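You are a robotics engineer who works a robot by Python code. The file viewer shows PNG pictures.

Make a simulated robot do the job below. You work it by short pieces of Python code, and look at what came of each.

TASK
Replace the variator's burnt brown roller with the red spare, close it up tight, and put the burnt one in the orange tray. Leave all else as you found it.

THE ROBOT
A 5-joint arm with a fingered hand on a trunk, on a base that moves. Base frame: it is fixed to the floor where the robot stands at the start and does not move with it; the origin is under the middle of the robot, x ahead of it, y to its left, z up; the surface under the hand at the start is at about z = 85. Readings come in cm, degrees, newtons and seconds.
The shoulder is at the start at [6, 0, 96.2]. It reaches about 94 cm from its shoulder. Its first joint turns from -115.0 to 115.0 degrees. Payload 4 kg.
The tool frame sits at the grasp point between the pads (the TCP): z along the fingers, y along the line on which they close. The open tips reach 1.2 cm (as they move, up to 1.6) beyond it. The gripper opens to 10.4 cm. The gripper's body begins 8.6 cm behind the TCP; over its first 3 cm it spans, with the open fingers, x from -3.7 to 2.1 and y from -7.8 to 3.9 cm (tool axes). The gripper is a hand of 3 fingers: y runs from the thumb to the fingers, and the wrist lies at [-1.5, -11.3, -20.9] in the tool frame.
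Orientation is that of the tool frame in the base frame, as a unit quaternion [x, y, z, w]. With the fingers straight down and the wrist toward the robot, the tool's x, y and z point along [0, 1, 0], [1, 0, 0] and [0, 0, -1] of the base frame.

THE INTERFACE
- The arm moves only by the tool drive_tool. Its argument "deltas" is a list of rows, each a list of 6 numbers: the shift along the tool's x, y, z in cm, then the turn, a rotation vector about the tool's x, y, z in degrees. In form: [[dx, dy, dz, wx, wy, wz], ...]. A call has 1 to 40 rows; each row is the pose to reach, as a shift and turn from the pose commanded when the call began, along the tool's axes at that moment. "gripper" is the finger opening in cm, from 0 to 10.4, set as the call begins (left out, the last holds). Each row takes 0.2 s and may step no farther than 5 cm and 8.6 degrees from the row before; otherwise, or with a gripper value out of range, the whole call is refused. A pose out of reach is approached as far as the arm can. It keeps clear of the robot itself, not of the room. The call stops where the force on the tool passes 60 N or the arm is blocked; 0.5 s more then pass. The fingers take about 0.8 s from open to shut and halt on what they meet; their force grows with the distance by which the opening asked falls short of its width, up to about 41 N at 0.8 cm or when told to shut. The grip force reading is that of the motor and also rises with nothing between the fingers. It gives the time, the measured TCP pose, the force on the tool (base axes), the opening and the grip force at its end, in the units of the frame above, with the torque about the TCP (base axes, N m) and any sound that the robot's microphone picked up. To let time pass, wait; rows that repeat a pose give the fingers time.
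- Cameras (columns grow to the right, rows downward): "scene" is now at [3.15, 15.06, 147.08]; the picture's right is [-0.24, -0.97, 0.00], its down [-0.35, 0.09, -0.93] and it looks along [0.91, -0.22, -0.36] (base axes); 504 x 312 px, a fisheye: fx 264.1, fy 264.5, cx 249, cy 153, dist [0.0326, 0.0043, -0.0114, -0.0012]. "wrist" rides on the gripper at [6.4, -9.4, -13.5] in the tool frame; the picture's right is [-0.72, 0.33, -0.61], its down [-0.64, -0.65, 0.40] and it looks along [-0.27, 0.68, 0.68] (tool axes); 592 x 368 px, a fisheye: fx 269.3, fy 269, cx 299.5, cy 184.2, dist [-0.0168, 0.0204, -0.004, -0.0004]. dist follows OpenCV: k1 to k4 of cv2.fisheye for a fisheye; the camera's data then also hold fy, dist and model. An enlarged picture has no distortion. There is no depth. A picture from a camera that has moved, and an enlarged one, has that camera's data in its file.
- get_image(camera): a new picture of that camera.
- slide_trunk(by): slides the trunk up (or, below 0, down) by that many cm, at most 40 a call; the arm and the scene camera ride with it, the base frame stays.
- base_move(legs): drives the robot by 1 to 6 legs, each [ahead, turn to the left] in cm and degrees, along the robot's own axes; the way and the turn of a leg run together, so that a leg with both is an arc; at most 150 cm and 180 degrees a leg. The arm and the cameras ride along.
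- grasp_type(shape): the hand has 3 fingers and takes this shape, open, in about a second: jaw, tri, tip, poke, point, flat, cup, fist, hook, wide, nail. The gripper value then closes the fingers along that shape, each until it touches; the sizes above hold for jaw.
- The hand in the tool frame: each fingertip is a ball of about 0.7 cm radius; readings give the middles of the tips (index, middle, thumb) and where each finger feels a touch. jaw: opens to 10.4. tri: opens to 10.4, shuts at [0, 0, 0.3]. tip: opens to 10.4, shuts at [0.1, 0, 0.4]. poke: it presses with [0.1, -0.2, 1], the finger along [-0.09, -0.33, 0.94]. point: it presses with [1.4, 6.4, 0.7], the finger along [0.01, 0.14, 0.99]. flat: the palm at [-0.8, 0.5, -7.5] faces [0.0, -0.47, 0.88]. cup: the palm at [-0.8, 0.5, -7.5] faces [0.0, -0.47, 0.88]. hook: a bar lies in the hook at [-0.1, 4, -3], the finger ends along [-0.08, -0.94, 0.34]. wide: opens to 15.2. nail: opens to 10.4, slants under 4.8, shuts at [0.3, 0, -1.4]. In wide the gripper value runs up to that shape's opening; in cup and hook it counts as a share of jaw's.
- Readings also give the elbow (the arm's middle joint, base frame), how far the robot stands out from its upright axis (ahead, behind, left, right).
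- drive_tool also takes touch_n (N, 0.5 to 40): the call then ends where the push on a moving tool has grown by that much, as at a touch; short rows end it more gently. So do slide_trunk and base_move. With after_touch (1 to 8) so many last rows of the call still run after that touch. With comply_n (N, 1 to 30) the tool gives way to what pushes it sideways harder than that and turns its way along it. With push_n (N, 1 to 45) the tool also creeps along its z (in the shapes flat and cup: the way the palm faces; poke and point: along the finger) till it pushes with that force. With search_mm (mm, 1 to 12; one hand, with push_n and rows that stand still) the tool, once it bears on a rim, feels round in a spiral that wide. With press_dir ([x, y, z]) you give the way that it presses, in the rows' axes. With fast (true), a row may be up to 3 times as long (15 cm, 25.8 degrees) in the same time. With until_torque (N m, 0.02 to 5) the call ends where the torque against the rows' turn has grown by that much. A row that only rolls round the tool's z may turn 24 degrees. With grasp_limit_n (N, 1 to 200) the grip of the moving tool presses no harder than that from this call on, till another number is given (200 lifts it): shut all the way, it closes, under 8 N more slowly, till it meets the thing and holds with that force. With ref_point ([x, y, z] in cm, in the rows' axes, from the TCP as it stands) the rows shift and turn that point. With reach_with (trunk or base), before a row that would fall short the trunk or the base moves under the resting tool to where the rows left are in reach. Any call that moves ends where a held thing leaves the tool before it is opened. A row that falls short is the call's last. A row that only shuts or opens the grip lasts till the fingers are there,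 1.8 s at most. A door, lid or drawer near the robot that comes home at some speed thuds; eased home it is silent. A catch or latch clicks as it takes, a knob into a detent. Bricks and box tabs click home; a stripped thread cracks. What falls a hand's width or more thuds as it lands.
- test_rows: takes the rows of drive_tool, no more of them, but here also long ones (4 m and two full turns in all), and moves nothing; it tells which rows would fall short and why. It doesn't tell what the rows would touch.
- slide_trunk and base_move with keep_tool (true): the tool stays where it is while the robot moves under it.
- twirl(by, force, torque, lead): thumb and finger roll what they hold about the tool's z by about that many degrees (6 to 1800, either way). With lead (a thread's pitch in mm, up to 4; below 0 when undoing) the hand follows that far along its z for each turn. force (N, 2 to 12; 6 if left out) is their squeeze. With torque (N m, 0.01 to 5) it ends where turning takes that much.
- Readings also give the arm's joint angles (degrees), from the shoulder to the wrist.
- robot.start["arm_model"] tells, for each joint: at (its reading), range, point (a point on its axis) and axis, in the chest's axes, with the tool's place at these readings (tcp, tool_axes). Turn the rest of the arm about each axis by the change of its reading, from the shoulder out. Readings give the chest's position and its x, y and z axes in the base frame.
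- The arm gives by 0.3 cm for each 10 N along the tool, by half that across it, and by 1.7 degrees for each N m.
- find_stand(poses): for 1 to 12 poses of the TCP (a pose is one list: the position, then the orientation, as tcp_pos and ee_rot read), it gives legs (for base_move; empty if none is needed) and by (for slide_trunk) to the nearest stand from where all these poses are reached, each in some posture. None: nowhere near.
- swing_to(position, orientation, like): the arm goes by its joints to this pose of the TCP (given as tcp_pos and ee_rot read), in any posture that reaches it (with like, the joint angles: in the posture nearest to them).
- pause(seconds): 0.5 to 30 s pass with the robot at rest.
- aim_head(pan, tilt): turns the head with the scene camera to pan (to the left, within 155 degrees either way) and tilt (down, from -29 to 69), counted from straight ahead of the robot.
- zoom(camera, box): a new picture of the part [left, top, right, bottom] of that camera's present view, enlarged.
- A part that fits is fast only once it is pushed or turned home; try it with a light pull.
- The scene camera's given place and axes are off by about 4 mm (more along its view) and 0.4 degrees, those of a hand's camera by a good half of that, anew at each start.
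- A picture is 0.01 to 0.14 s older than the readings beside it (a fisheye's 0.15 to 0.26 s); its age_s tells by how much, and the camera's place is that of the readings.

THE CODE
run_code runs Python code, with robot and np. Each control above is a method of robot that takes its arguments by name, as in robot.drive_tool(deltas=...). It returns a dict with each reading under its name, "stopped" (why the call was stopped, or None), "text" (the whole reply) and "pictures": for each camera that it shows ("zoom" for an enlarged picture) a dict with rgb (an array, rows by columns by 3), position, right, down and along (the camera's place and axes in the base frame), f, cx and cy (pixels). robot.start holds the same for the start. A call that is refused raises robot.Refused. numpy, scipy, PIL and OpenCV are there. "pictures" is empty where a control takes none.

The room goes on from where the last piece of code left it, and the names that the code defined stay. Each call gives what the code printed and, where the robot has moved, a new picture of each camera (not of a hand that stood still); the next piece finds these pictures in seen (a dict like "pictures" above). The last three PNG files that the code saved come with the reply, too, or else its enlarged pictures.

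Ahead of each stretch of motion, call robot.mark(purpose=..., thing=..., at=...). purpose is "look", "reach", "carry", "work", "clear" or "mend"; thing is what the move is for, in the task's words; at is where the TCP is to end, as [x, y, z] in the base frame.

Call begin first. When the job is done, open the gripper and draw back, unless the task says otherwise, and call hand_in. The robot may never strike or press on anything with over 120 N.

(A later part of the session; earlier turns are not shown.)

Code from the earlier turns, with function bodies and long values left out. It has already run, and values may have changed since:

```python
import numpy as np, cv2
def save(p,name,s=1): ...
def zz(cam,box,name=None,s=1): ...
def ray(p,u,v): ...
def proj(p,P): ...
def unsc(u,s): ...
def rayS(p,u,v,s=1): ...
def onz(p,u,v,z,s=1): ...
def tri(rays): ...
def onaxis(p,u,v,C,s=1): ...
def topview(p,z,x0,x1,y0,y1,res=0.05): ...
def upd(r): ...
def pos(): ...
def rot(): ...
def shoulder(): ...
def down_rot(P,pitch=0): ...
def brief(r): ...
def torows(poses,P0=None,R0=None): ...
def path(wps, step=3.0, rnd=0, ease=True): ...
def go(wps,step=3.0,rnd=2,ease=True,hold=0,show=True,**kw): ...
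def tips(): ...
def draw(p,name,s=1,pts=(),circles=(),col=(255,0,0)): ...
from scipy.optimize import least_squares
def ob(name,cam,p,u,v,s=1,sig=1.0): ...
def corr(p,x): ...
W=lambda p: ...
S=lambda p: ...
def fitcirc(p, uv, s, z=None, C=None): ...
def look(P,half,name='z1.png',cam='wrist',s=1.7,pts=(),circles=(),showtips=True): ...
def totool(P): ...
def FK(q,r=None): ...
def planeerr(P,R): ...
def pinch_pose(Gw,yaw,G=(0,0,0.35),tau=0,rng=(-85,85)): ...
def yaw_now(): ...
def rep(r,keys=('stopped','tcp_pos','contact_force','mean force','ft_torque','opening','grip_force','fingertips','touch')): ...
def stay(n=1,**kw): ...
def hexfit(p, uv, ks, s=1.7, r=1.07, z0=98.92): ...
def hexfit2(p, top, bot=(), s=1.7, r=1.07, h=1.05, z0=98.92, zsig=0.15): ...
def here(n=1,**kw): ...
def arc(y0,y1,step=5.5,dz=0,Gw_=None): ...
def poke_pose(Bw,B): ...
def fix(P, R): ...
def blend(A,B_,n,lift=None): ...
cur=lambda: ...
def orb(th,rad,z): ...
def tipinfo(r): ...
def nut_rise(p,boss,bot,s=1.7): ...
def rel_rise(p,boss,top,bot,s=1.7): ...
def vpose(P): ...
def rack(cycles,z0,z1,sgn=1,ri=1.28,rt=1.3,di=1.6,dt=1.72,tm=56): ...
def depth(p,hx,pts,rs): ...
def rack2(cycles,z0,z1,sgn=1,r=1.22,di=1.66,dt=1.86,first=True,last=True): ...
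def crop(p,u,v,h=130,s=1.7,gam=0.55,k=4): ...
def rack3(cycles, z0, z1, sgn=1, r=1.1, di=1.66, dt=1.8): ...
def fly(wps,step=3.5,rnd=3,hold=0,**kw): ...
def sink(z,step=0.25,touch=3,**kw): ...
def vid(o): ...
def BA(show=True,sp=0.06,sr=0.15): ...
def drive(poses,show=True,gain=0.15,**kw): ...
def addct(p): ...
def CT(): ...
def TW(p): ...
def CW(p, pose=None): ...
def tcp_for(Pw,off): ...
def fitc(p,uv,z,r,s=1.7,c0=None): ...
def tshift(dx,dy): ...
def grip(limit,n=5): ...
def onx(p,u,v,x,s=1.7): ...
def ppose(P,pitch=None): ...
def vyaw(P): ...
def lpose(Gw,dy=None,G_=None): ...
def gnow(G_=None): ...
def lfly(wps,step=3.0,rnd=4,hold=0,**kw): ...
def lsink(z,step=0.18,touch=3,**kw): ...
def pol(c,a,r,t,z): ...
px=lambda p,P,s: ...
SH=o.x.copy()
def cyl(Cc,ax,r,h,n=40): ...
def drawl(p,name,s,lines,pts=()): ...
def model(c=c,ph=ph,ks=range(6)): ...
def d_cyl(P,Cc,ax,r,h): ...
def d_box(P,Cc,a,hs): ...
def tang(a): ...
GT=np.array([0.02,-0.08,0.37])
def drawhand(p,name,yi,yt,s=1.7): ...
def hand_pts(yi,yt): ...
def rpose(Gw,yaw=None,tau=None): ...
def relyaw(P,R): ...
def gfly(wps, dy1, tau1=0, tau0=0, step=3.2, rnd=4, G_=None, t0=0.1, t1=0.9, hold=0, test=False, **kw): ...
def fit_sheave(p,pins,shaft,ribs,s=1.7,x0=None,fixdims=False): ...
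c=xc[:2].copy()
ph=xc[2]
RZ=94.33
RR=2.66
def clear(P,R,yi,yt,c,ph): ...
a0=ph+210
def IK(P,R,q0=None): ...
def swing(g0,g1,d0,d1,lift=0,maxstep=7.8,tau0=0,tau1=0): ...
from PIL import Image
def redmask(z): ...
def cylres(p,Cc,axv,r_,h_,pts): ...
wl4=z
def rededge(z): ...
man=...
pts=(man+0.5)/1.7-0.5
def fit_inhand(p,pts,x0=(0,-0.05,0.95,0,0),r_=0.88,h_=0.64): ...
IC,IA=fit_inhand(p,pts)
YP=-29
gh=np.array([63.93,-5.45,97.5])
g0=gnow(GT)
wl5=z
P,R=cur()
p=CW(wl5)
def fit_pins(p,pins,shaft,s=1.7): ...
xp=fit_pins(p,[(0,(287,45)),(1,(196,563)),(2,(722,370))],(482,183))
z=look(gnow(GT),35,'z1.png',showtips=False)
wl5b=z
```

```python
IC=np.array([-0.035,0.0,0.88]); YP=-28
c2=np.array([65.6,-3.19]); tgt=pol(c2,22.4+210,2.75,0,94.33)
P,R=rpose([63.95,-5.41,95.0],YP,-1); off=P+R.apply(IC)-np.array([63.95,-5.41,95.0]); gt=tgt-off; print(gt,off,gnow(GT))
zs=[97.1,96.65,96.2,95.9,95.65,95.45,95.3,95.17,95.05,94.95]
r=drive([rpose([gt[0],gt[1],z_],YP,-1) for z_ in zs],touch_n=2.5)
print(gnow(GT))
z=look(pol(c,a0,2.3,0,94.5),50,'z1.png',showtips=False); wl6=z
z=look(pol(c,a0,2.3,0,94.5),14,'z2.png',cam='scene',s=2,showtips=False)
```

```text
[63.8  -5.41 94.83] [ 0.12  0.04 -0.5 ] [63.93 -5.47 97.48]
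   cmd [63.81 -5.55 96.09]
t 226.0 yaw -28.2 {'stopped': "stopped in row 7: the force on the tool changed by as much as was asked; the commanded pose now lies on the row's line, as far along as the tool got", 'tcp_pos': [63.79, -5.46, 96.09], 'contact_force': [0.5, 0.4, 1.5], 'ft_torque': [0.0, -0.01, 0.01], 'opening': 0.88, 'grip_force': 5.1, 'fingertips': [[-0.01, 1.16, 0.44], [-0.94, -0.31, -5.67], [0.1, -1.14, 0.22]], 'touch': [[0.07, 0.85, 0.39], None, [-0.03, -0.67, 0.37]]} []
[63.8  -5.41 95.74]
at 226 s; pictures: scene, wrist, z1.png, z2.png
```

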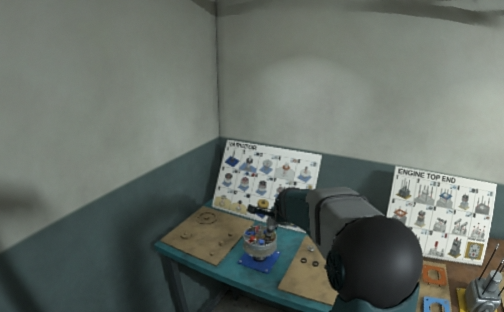

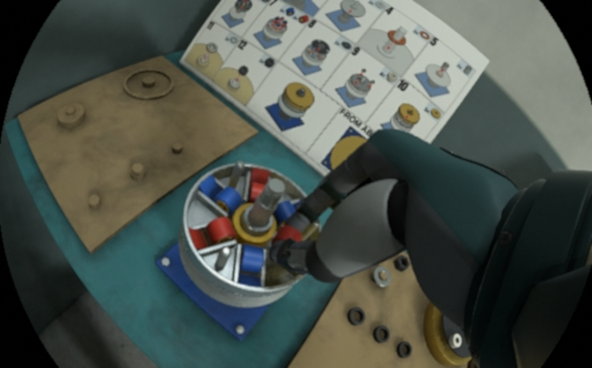

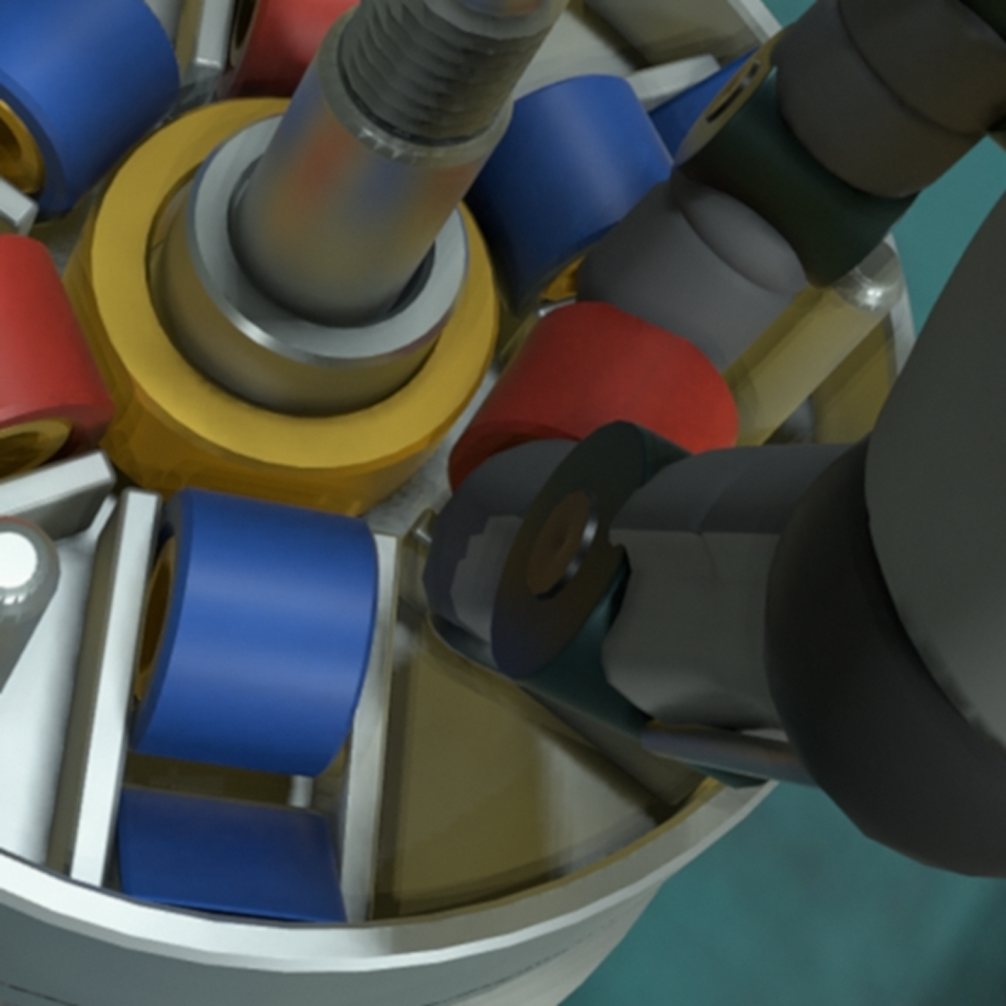

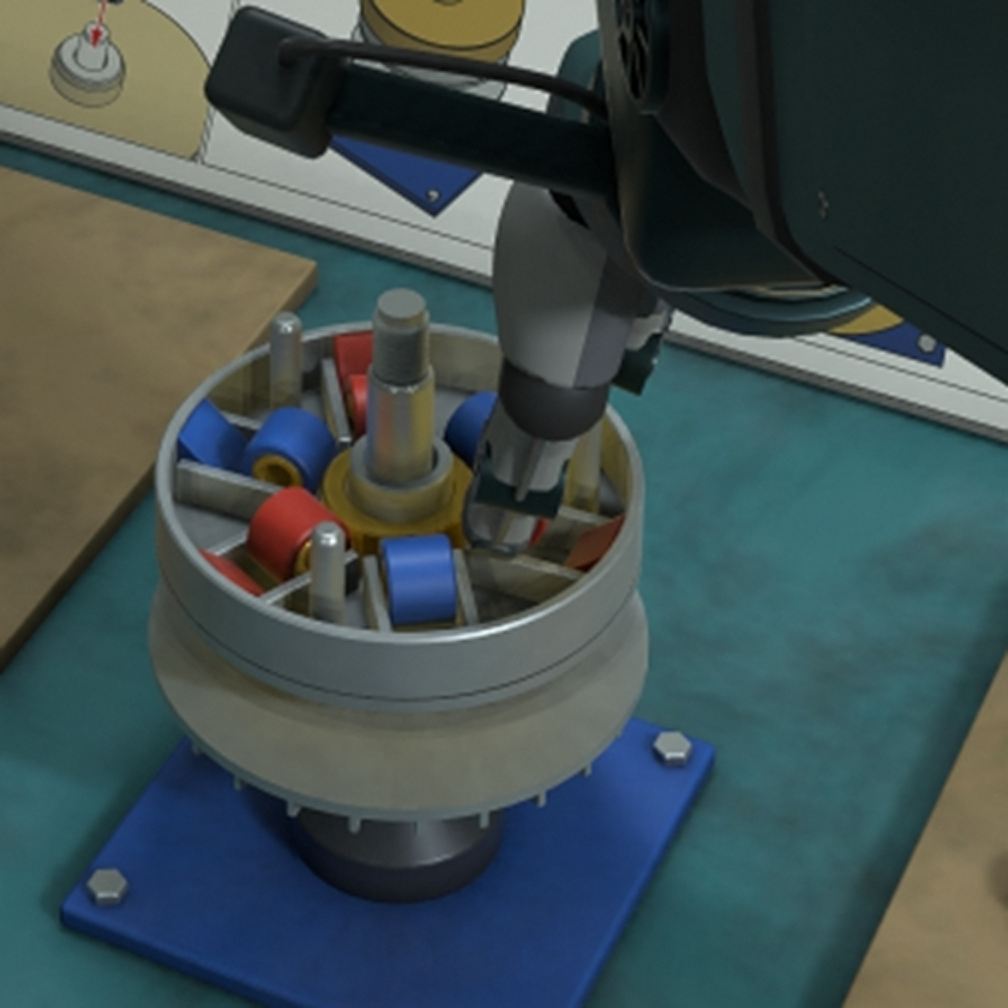

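```python
z=look(pol(c,a0,1.0,0,95.5),78,'z1.png',showtips=False); wl7=z
p=CW(z); P,R=cur()
drawl(p,'z2.png',1.7,model(c2,22.4)+cyl(P+R.apply(IC),R.apply(IA),0.88,0.64),[pol(c2,22.4+120*k,3.98,0,96.37) for k in range(3)]+[np.r_[c2,99.17]])
z=look(gnow(GT),30,None); wl7b=z
drawl(TW(z),'z3.png',1.7,cyl(IC,IA,0.88,0.64))
print(SH)
```

```text
[65.63 -3.2  22.87  3.92 96.34  2.66 94.3  94.37  0.92]
at 226 s; pictures: z1.png, z2.png, z3.png
```

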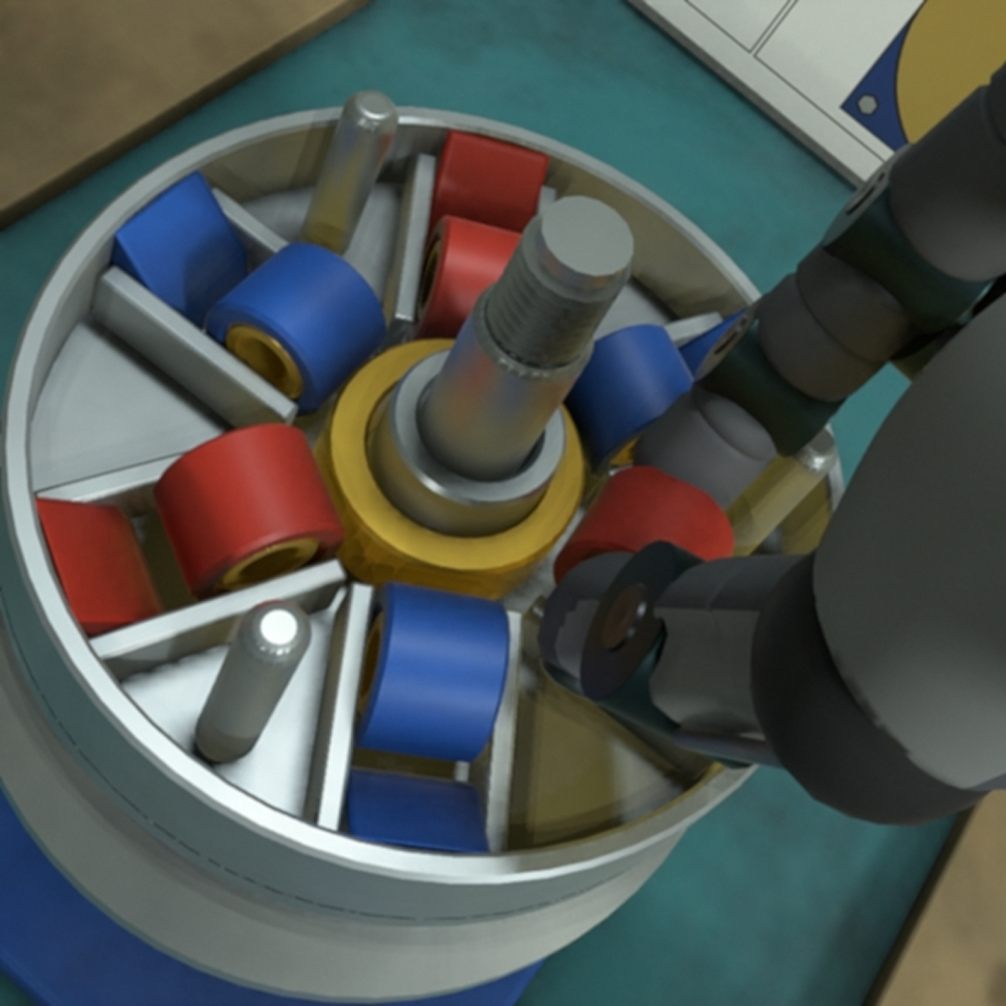

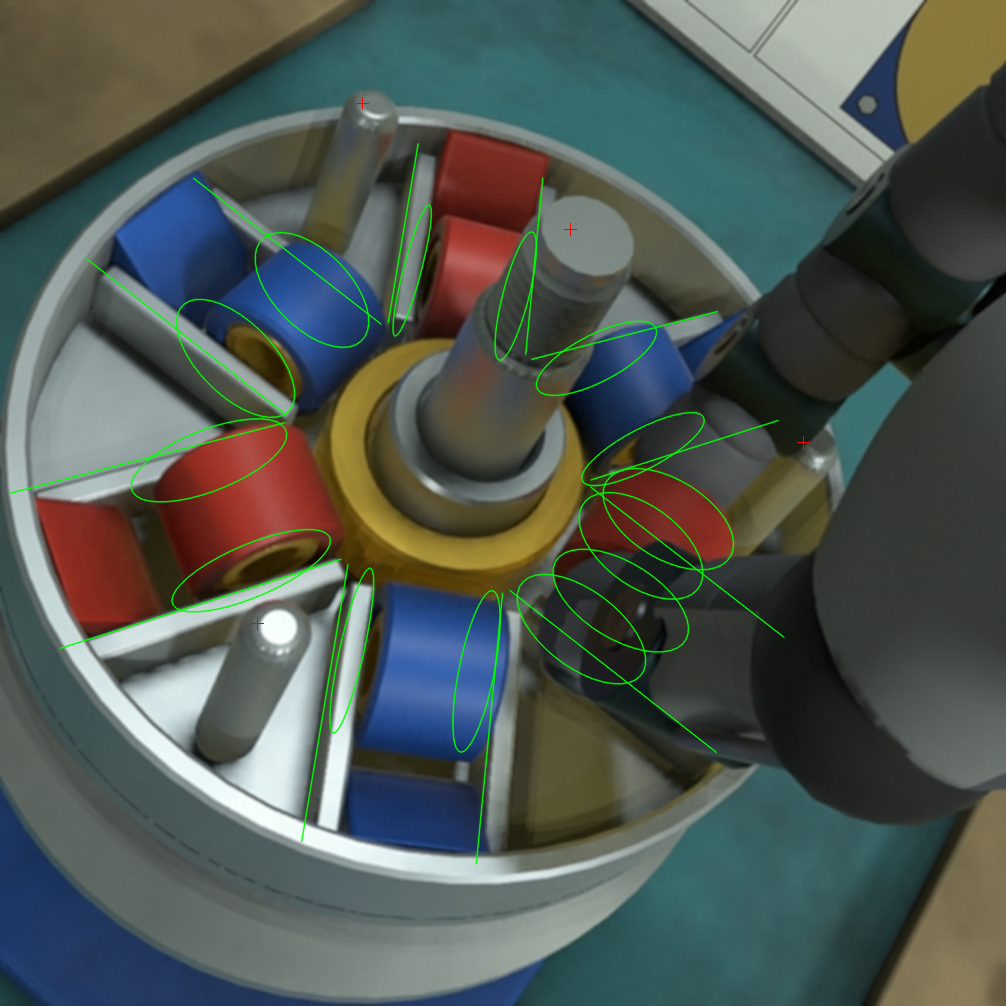

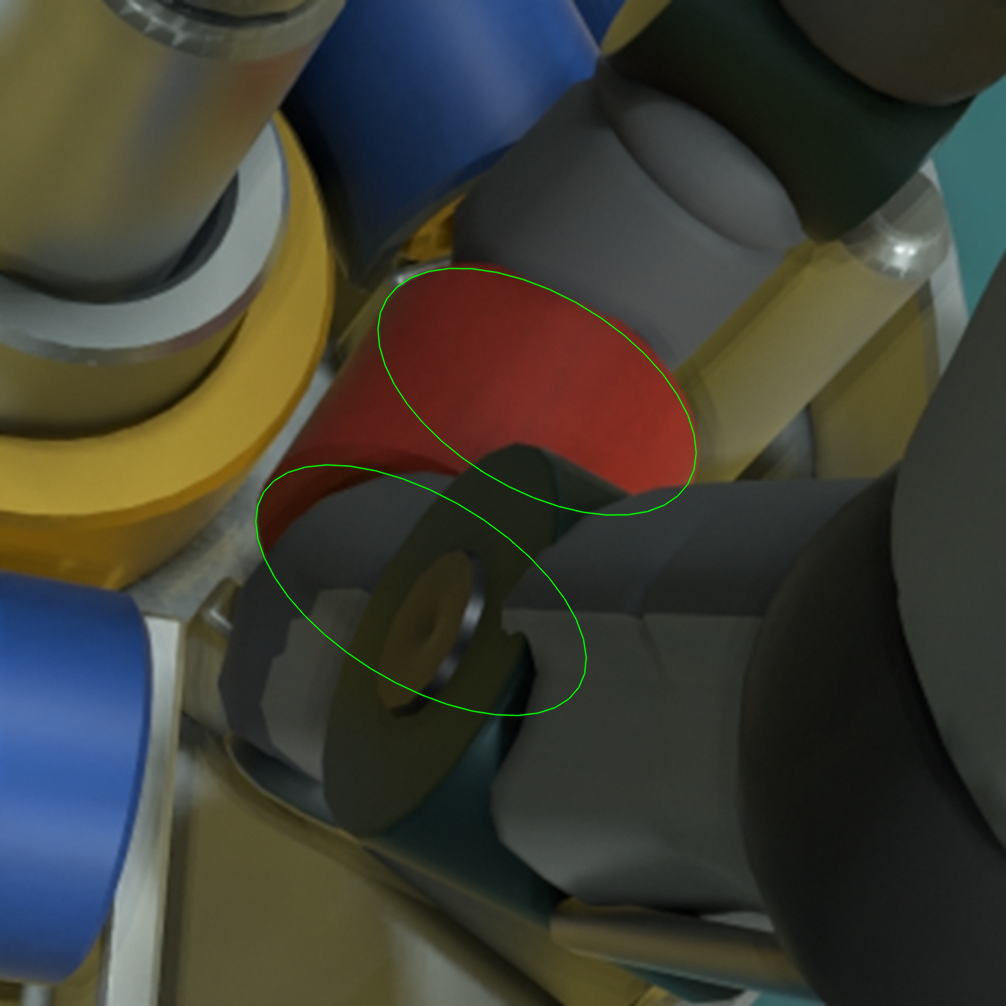

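```python
p=CW(wl7); P,R=cur()
xp=fit_pins(p,[(0,(374,106)),(1,(279,628)),(2,(818,452))],(586,236))
def rel(xp,Q):
    d=Q[:2]-xp[:2]; aa=np.radians(xp[2]+210); return np.array([d[0]*np.cos(aa)+d[1]*np.sin(aa),-d[0]*np.sin(aa)+d[1]*np.cos(aa),Q[2]-xp[3]])
IC=np.array([-0.035,0.02,0.87])
print(rel(xp,P+R.apply(IC)))
drawl(p,'z3.png',1.7,[[Q+[0,0,xp[3]] for Q in L] for L in model(xp[:2],xp[2])])
print(robot.pause(seconds=0.5)['text'] if False else '')
```

```text
[65.54 -3.37 22.37  0.01] [ 2.8  2.4 -3.1  1.6 -0.7 -4.6  1.5  0.2]
[ 2.56 -0.04 95.23]
at 226 s; pictures: z3.png
```

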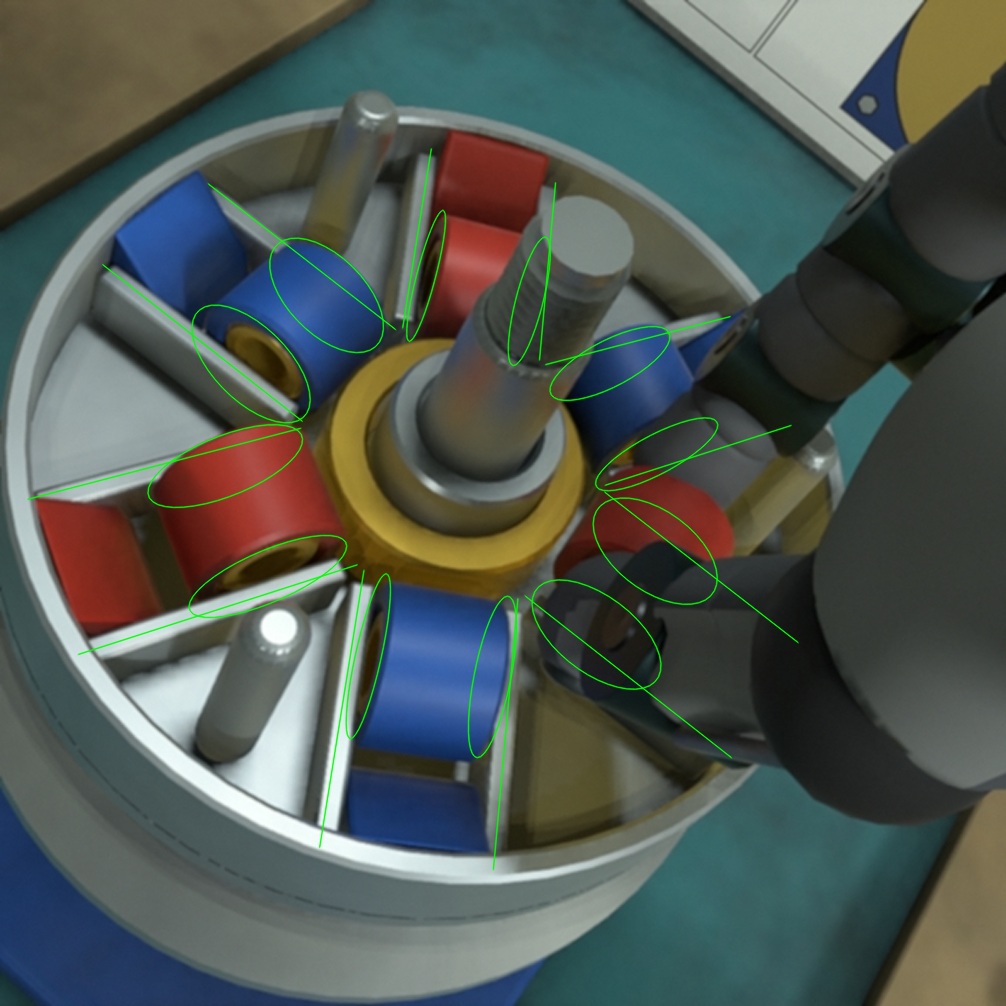

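```python
r=upd(robot.pause(seconds=0.6)); print(r['text'])
P,R=cur(); print(clear(P,R,1.16,1.25,xp[:2],xp[2]))
for dz in (0.2,0.4,0.6): print(dz,clear(P-[0,0,dz],R,1.16,1.25,xp[:2],xp[2]))
pin=pol(xp[:2],xp[2]+240,3.98,0,96.37); print('pin in tool',R.inv().apply(pin-P))
```

```text
t: 226.6
tcp_pos: [63.79, -5.45, 96.09]
ee_rot: [0.849, 0.51, 0.126, -0.064]
contact_force: [-0.7, 0.4, 0.9]
mean force: [0.17, -0.27, 1.1]
ft_torque: [0.0, 0.05, 0.01]
opening: 0.89
grip_force: 4.8
shape: tip
fingertips: [[-0.01, 1.16, 0.44], [-0.94, -0.31, -5.67], [0.1, -1.14, 0.22]]
touch: [[0.1, 0.74, 0.44], -, [0.03, -0.68, 0.32]]
joint angles: [8.3, 13.0, 0.0, 104.2, 0.0, 21.8, 25.2]
elbow: [17.11, -1.48, 128.48]
trunk travel left (down, up): [-47.5, 51.5]
robot x, y, heading: [-0.04, -0.42, 0.1]
stands out: [67.2, 28.6, 32.6, 32.6]
chest position: [-0.05, -0.07, 96.18]
chest axes: [[1.0, 0.0, 0.0], [0.0, 1.0, 0.0], [0.0, 0.0, 1.0]]
head pan, tilt: [-13.7, 21.1]
{'idx-pin': -0.04, 'idx-brown': -0.01, 'thumb-brown': 0.12}
0.2 {'idx-pin': -0.11, 'idx-brown': -0.14, 'thumb-brown': -0.01}
0.4 {'idx-pin': -0.17, 'idx-brown': -0.24, 'thumb-brown': -0.1}
0.6 {'idx-pin': -0.19, 'idx-nbF': 0.14, 'idx-ribF': 0.05, 'idx-brown': -0.27, 'thumb-ribN': 0.09, 'thumb-brown': -0.14}
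pin in tool [-0.89  1.89 -0.52]
at 227 s; pictures: scene, wrist
```

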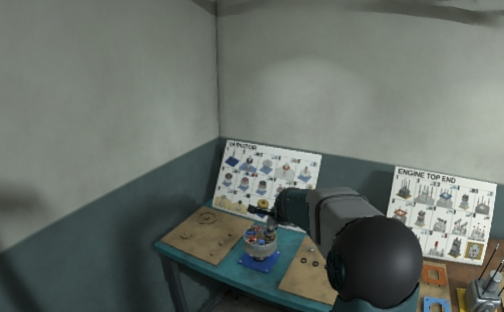

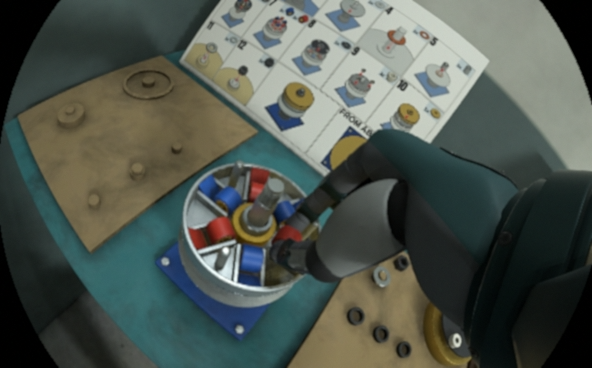

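```python
def rewarp(src,dst):
    H,Wd=dst['rgb'].shape[:2]; u,v=np.meshgrid(np.arange(Wd),np.arange(H))
    d=((u-dst['cx'])/dst['f'])[...,None]*np.array(dst['right'])+((v-dst['cy'])/dst['f'])[...,None]*np.array(dst['down'])+np.array(dst['along'])
    x=d@np.array(src['right']);y=d@np.array(src['down']);w=d@np.array(src['along'])
    return cv2.remap(src['rgb'],(x/w*src['f']+src['cx']).astype(np.float32),(y/w*src['f']+src['cy']).astype(np.float32),cv2.INTER_CUBIC)
print(wl7b['cx'],wl7b['cy'],wl7b['f'],wl5b['f'])
```

```text
386.5 -187.4 2208.4 2127.9
at 227 s; pictures: none, as the robot has not moved
```

```python
A=rewarp(TW(wl5b),TW(wl7b)); B=wl7b['rgb']
ea=cv2.Canny(cv2.GaussianBlur(A,(0,0),1.2),12,30); 
im=cv2.resize(np.clip(B*1.5,0,255).astype(np.uint8),None,fx=1.7,fy=1.7,interpolation=cv2.INTER_CUBIC); e=cv2.resize(ea,None,fx=1.7,fy=1.7,interpolation=cv2.INTER_NEAREST)>0
im[e]=(0,255,0); Image.fromarray(im).save('z1.png')
z=look(pol(xp[:2],xp[2]+210,1.9,0,94.4),22,None); 
Image.fromarray(cv2.resize(np.clip(z['rgb']*1.5,0,255).astype(np.uint8),None,fx=1.7,fy=1.7,interpolation=cv2.INTER_CUBIC)).save('z2.png')
z=look(pol(xp[:2],xp[2]+210,3,0,94.8),10,None,cam='scene'); 
Image.fromarray(cv2.resize(np.clip(z['rgb']*1.4,0,255).astype(np.uint8),None,fx=2,fy=2,interpolation=cv2.INTER_CUBIC)).save('z3.png')
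```

```text
at 227 s; pictures: z1.png, z2.png, z3.png
```

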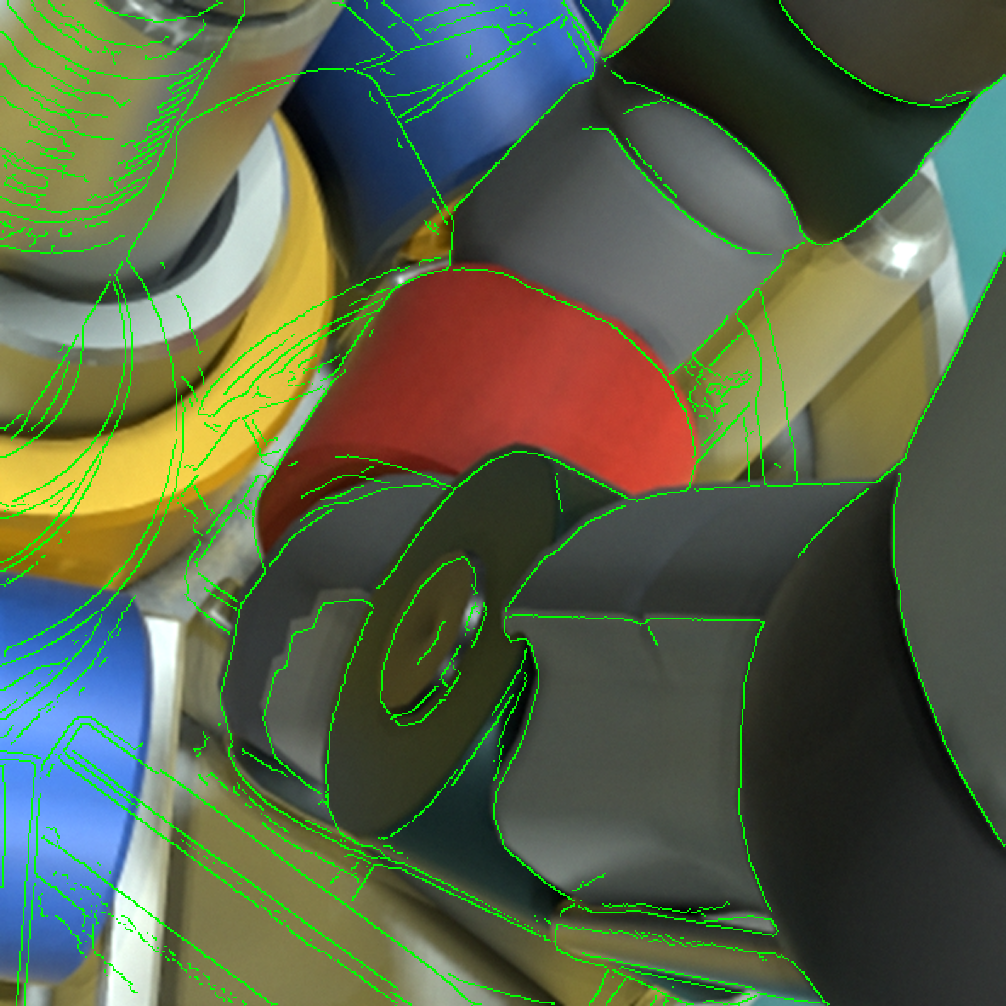

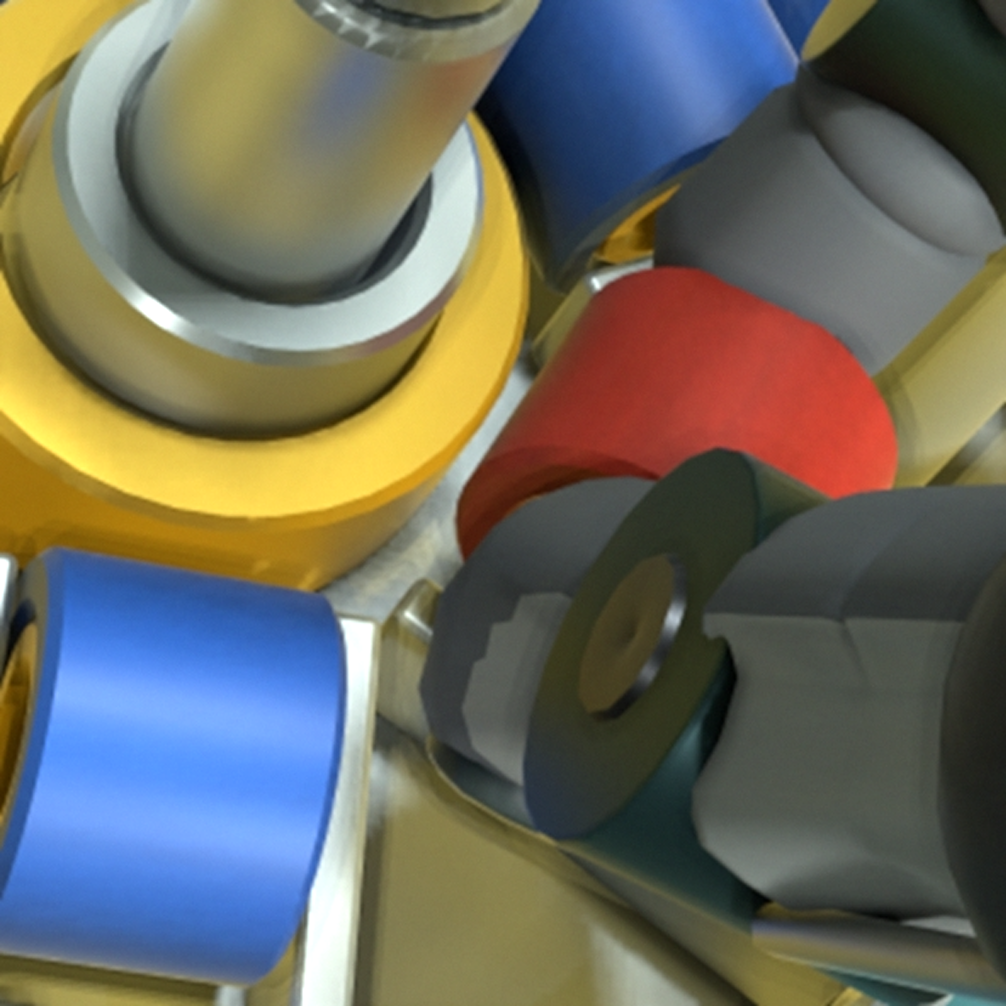

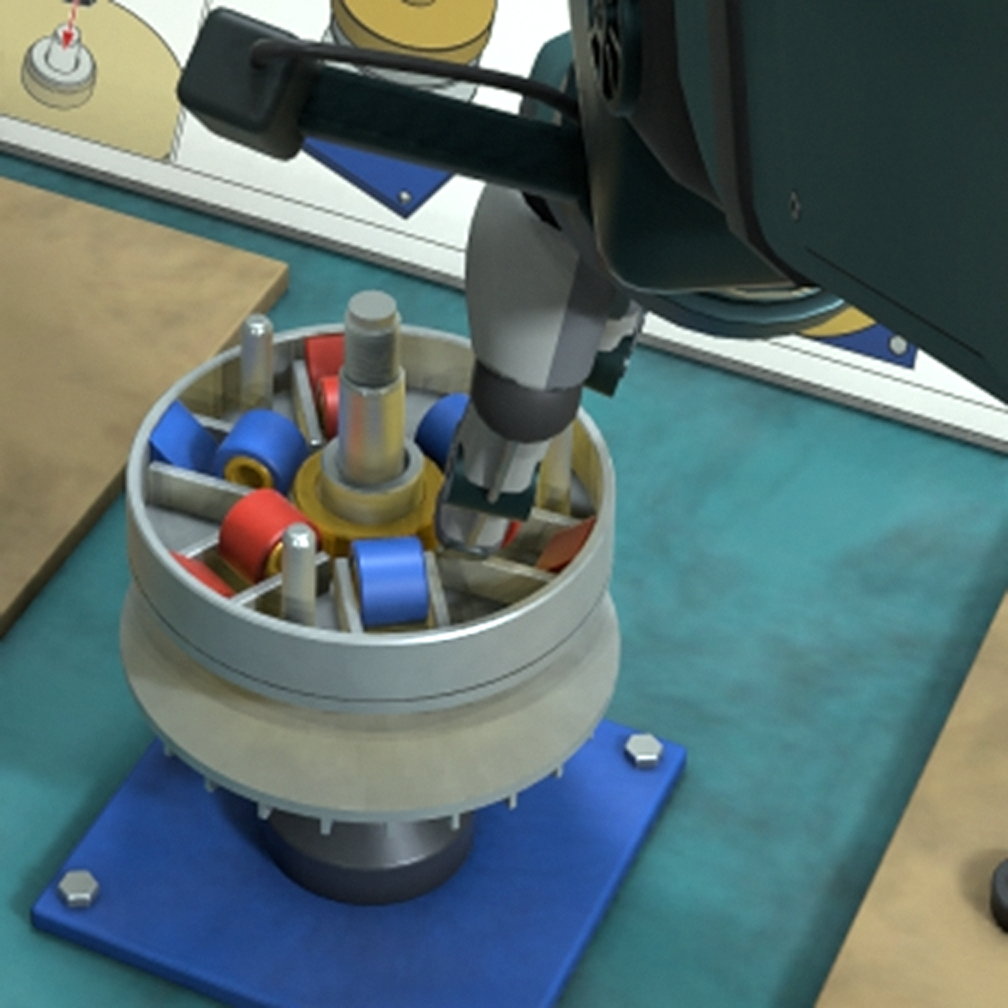

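```python
g0=gnow(GT); gt=g0+[-0.15,-0.03,0]
ps=[rpose(g0+[-0.06,-0.01,0.08],YP,-1),rpose(gt+[0,0,0.05],YP,-1)]+[rpose([gt[0],gt[1],z_],YP,-1) for z_ in (95.65,95.5,95.35,95.22,95.1,95.0)]
r=drive(ps,touch_n=3)
print(gnow(GT))
z=look(pol(c,a0,1.0,0,95.5),78,'z1.png',showtips=False); wl8=z
z=look(pol(c,a0,2.3,0,94.5),14,'z2.png',cam='scene',s=2,showtips=False)
```

```text
cmd [63.66 -5.58 95.94]
t 228.3 yaw -28.3 {'stopped': "stopped in row 6: the force on the tool changed by as much as was asked; the commanded pose now lies on the row's line, as far along as the tool got", 'tcp_pos': [63.72, -5.57, 95.94], 'contact_force': [1.0, -0.3, 1.5], 'ft_torque': [0.0, 0.0, 0.07], 'opening': 1.11, 'grip_force': 5.1, 'fingertips': [[0.08, 1.25, 0.43], [-0.94, -0.31, -5.67], [0.06, -1.34, 0.29]], 'touch': [[0.12, 0.79, 0.25], None, [0.02, -0.68, 0.3]]} []
[63.65 -5.44 95.59]
at 229 s; pictures: scene, wrist, z1.png, z2.png
```

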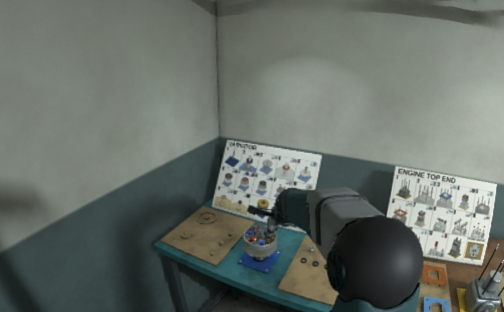

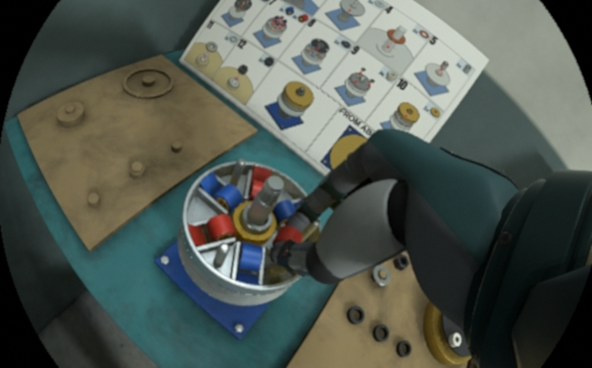

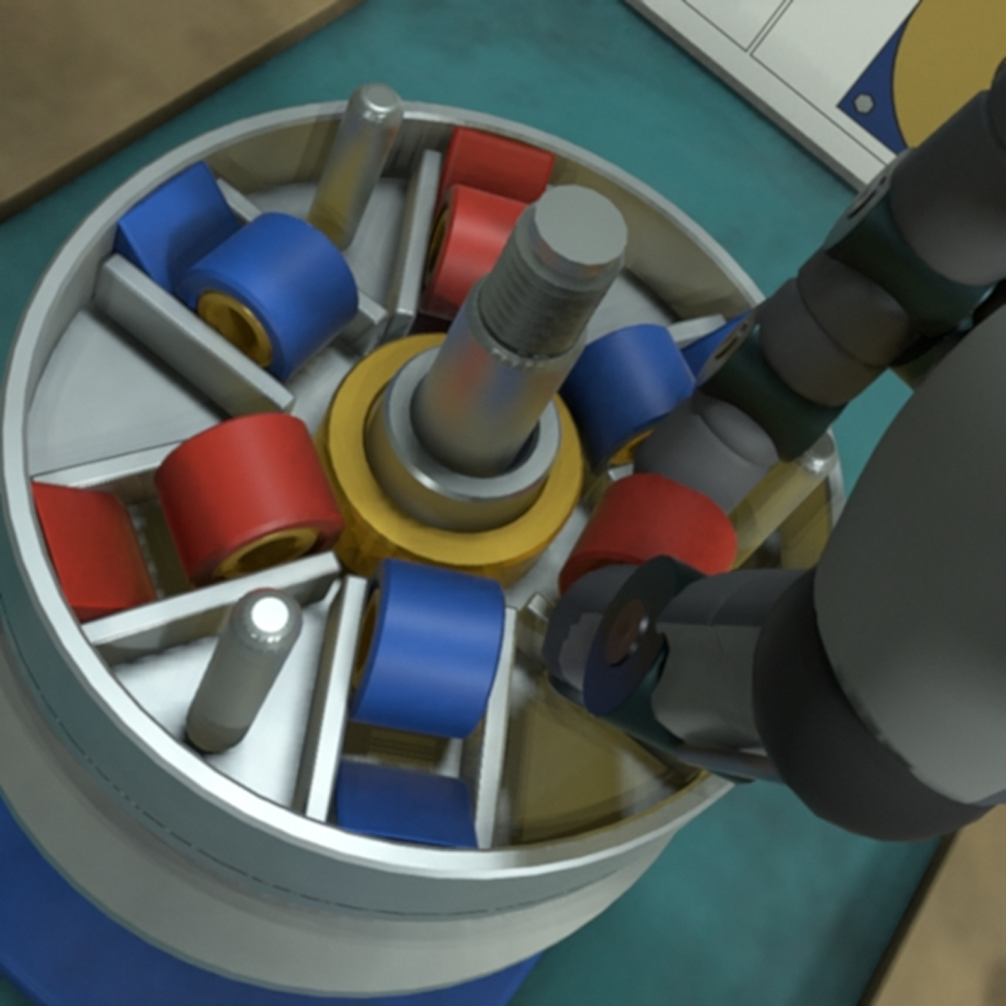

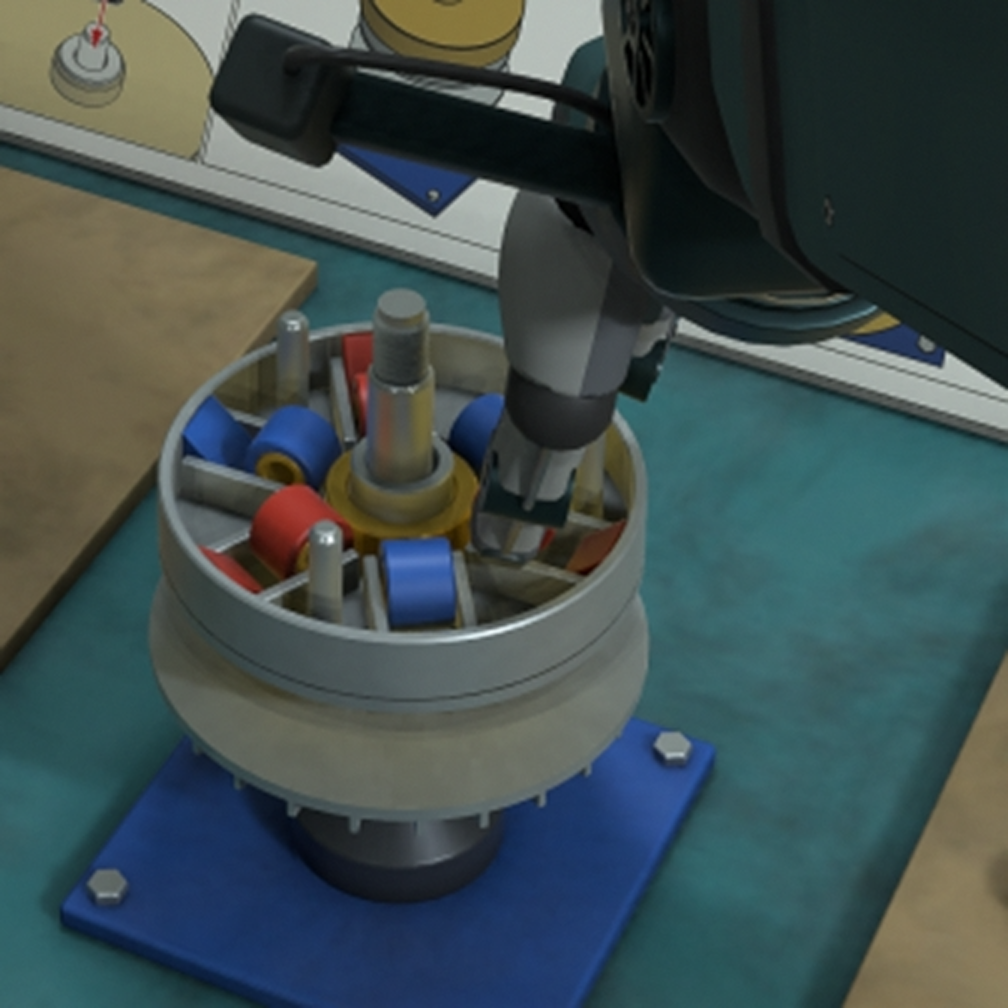

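```python
z=look(pol(c,a0,1.0,0,95.5),78,'z1.png',showtips=False); wl8=z
z=look(pol(xp[:2],xp[2]+210,2.6,0,94.8),26,None); wl8b=z
Image.fromarray(cv2.resize(np.clip(z['rgb']*1.5,0,255).astype(np.uint8),None,fx=1.7,fy=1.7,interpolation=cv2.INTER_CUBIC)).save('z2.png')
A=rewarp(TW(wl5b),TW(wl8b)); B=wl8b['rgb']
ea=cv2.Canny(cv2.GaussianBlur(A,(0,0),1.2),12,30); 
im=cv2.resize(np.clip(B*1.5,0,255).astype(np.uint8),None,fx=1.7,fy=1.7,interpolation=cv2.INTER_CUBIC); e=cv2.resize(ea,None,fx=1.7,fy=1.7,interpolation=cv2.INTER_NEAREST)>0
im[e]=(0,255,0); Image.fromarray(im).save('z3.png')
```

```text
at 229 s; pictures: z1.png, z2.png, z3.png
```

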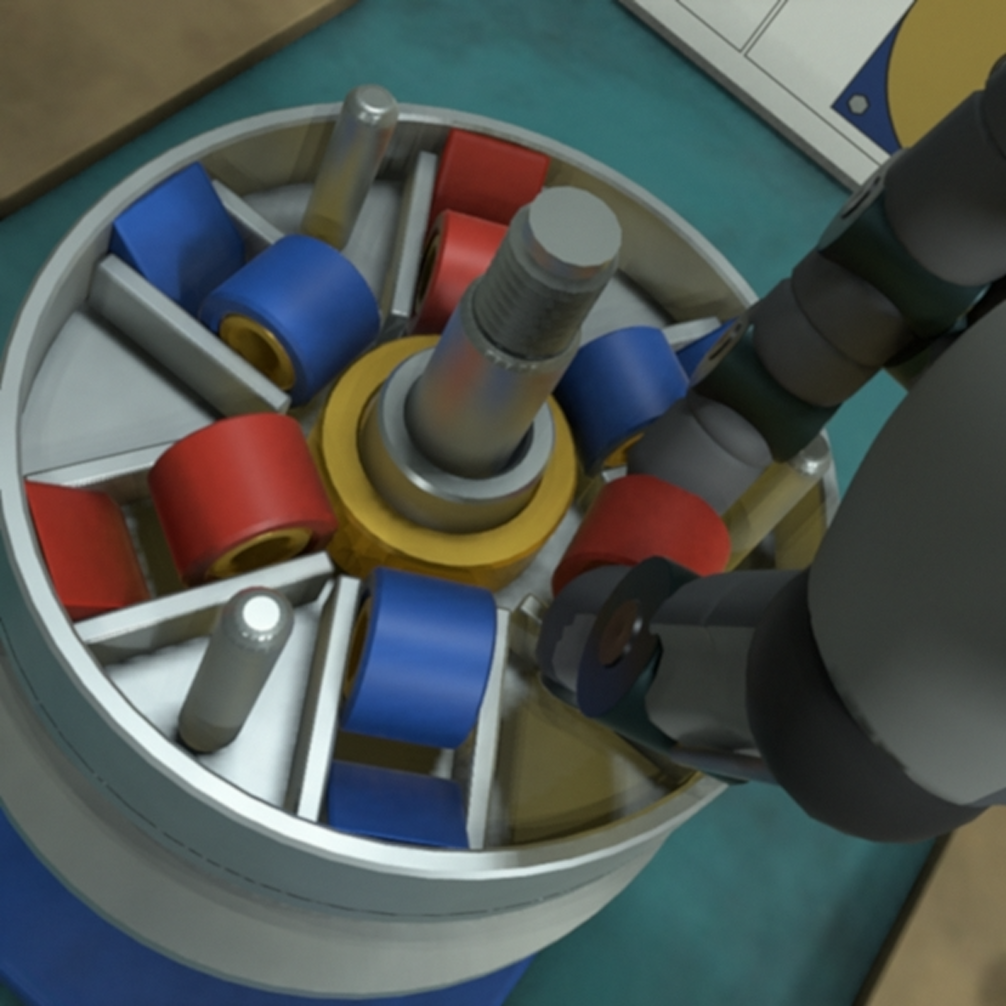

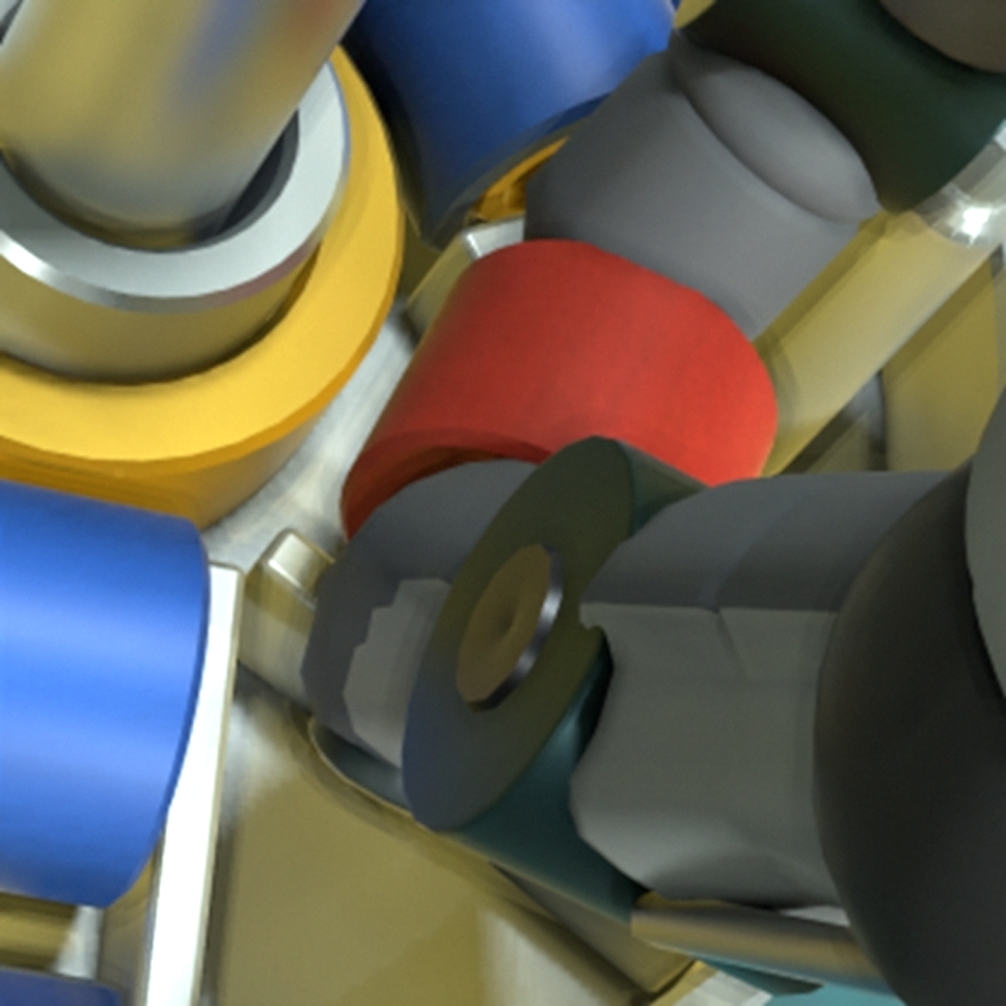

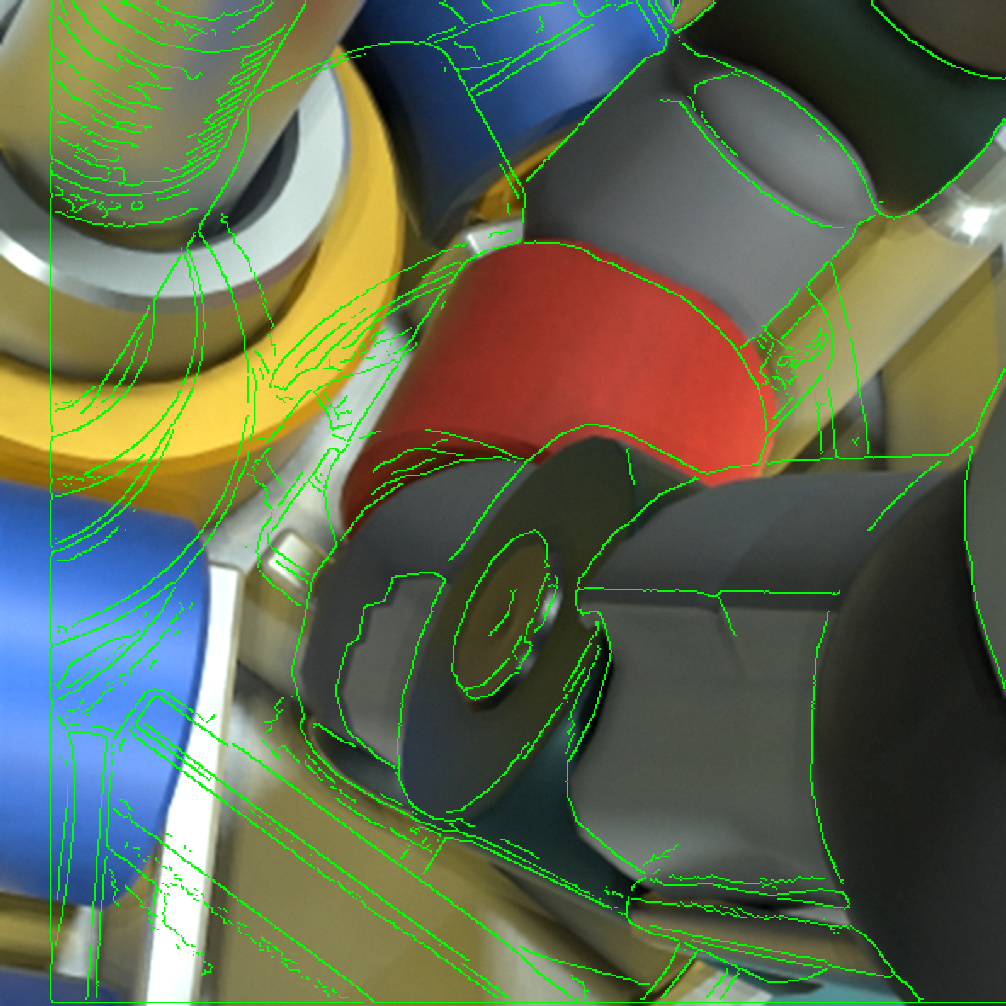

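```python
z=look(pol(xp[:2],xp[2]+180,0.9,0,94.6),42,None); wl8c=z
Image.fromarray(cv2.resize(np.clip(z['rgb']*1.3,0,255).astype(np.uint8),None,fx=1.7,fy=1.7,interpolation=cv2.INTER_CUBIC)).save('z1.png')
xp=fit_pins(CW(wl8),[(0,(373,101)),(1,(261,613)),(2,(813,452))],(574,226))
p=CW(wl8c)
L=[]
for k in range(6):
    a=xp[2]+30+60*k
    for sg in (-1,1):
        L.append([pol(xp[:2],a,4.8,sg*0.8,94.37+xp[3]),pol(xp[:2],a,1.85,sg*0.8,94.37+xp[3]),pol(xp[:2],a,1.85,sg*1.04,94.37+xp[3]),pol(xp[:2],a,4.8,sg*1.04,94.37+xp[3])])
drawl(p,'z2.png',1.7,L)
```

```text
[65.51 -3.36 20.99 -0.05] [ 1.8 -0.1 -2.9  1.6 -3.6 -3.5  4.6  1.3]
at 229 s; pictures: z1.png, z2.png
```

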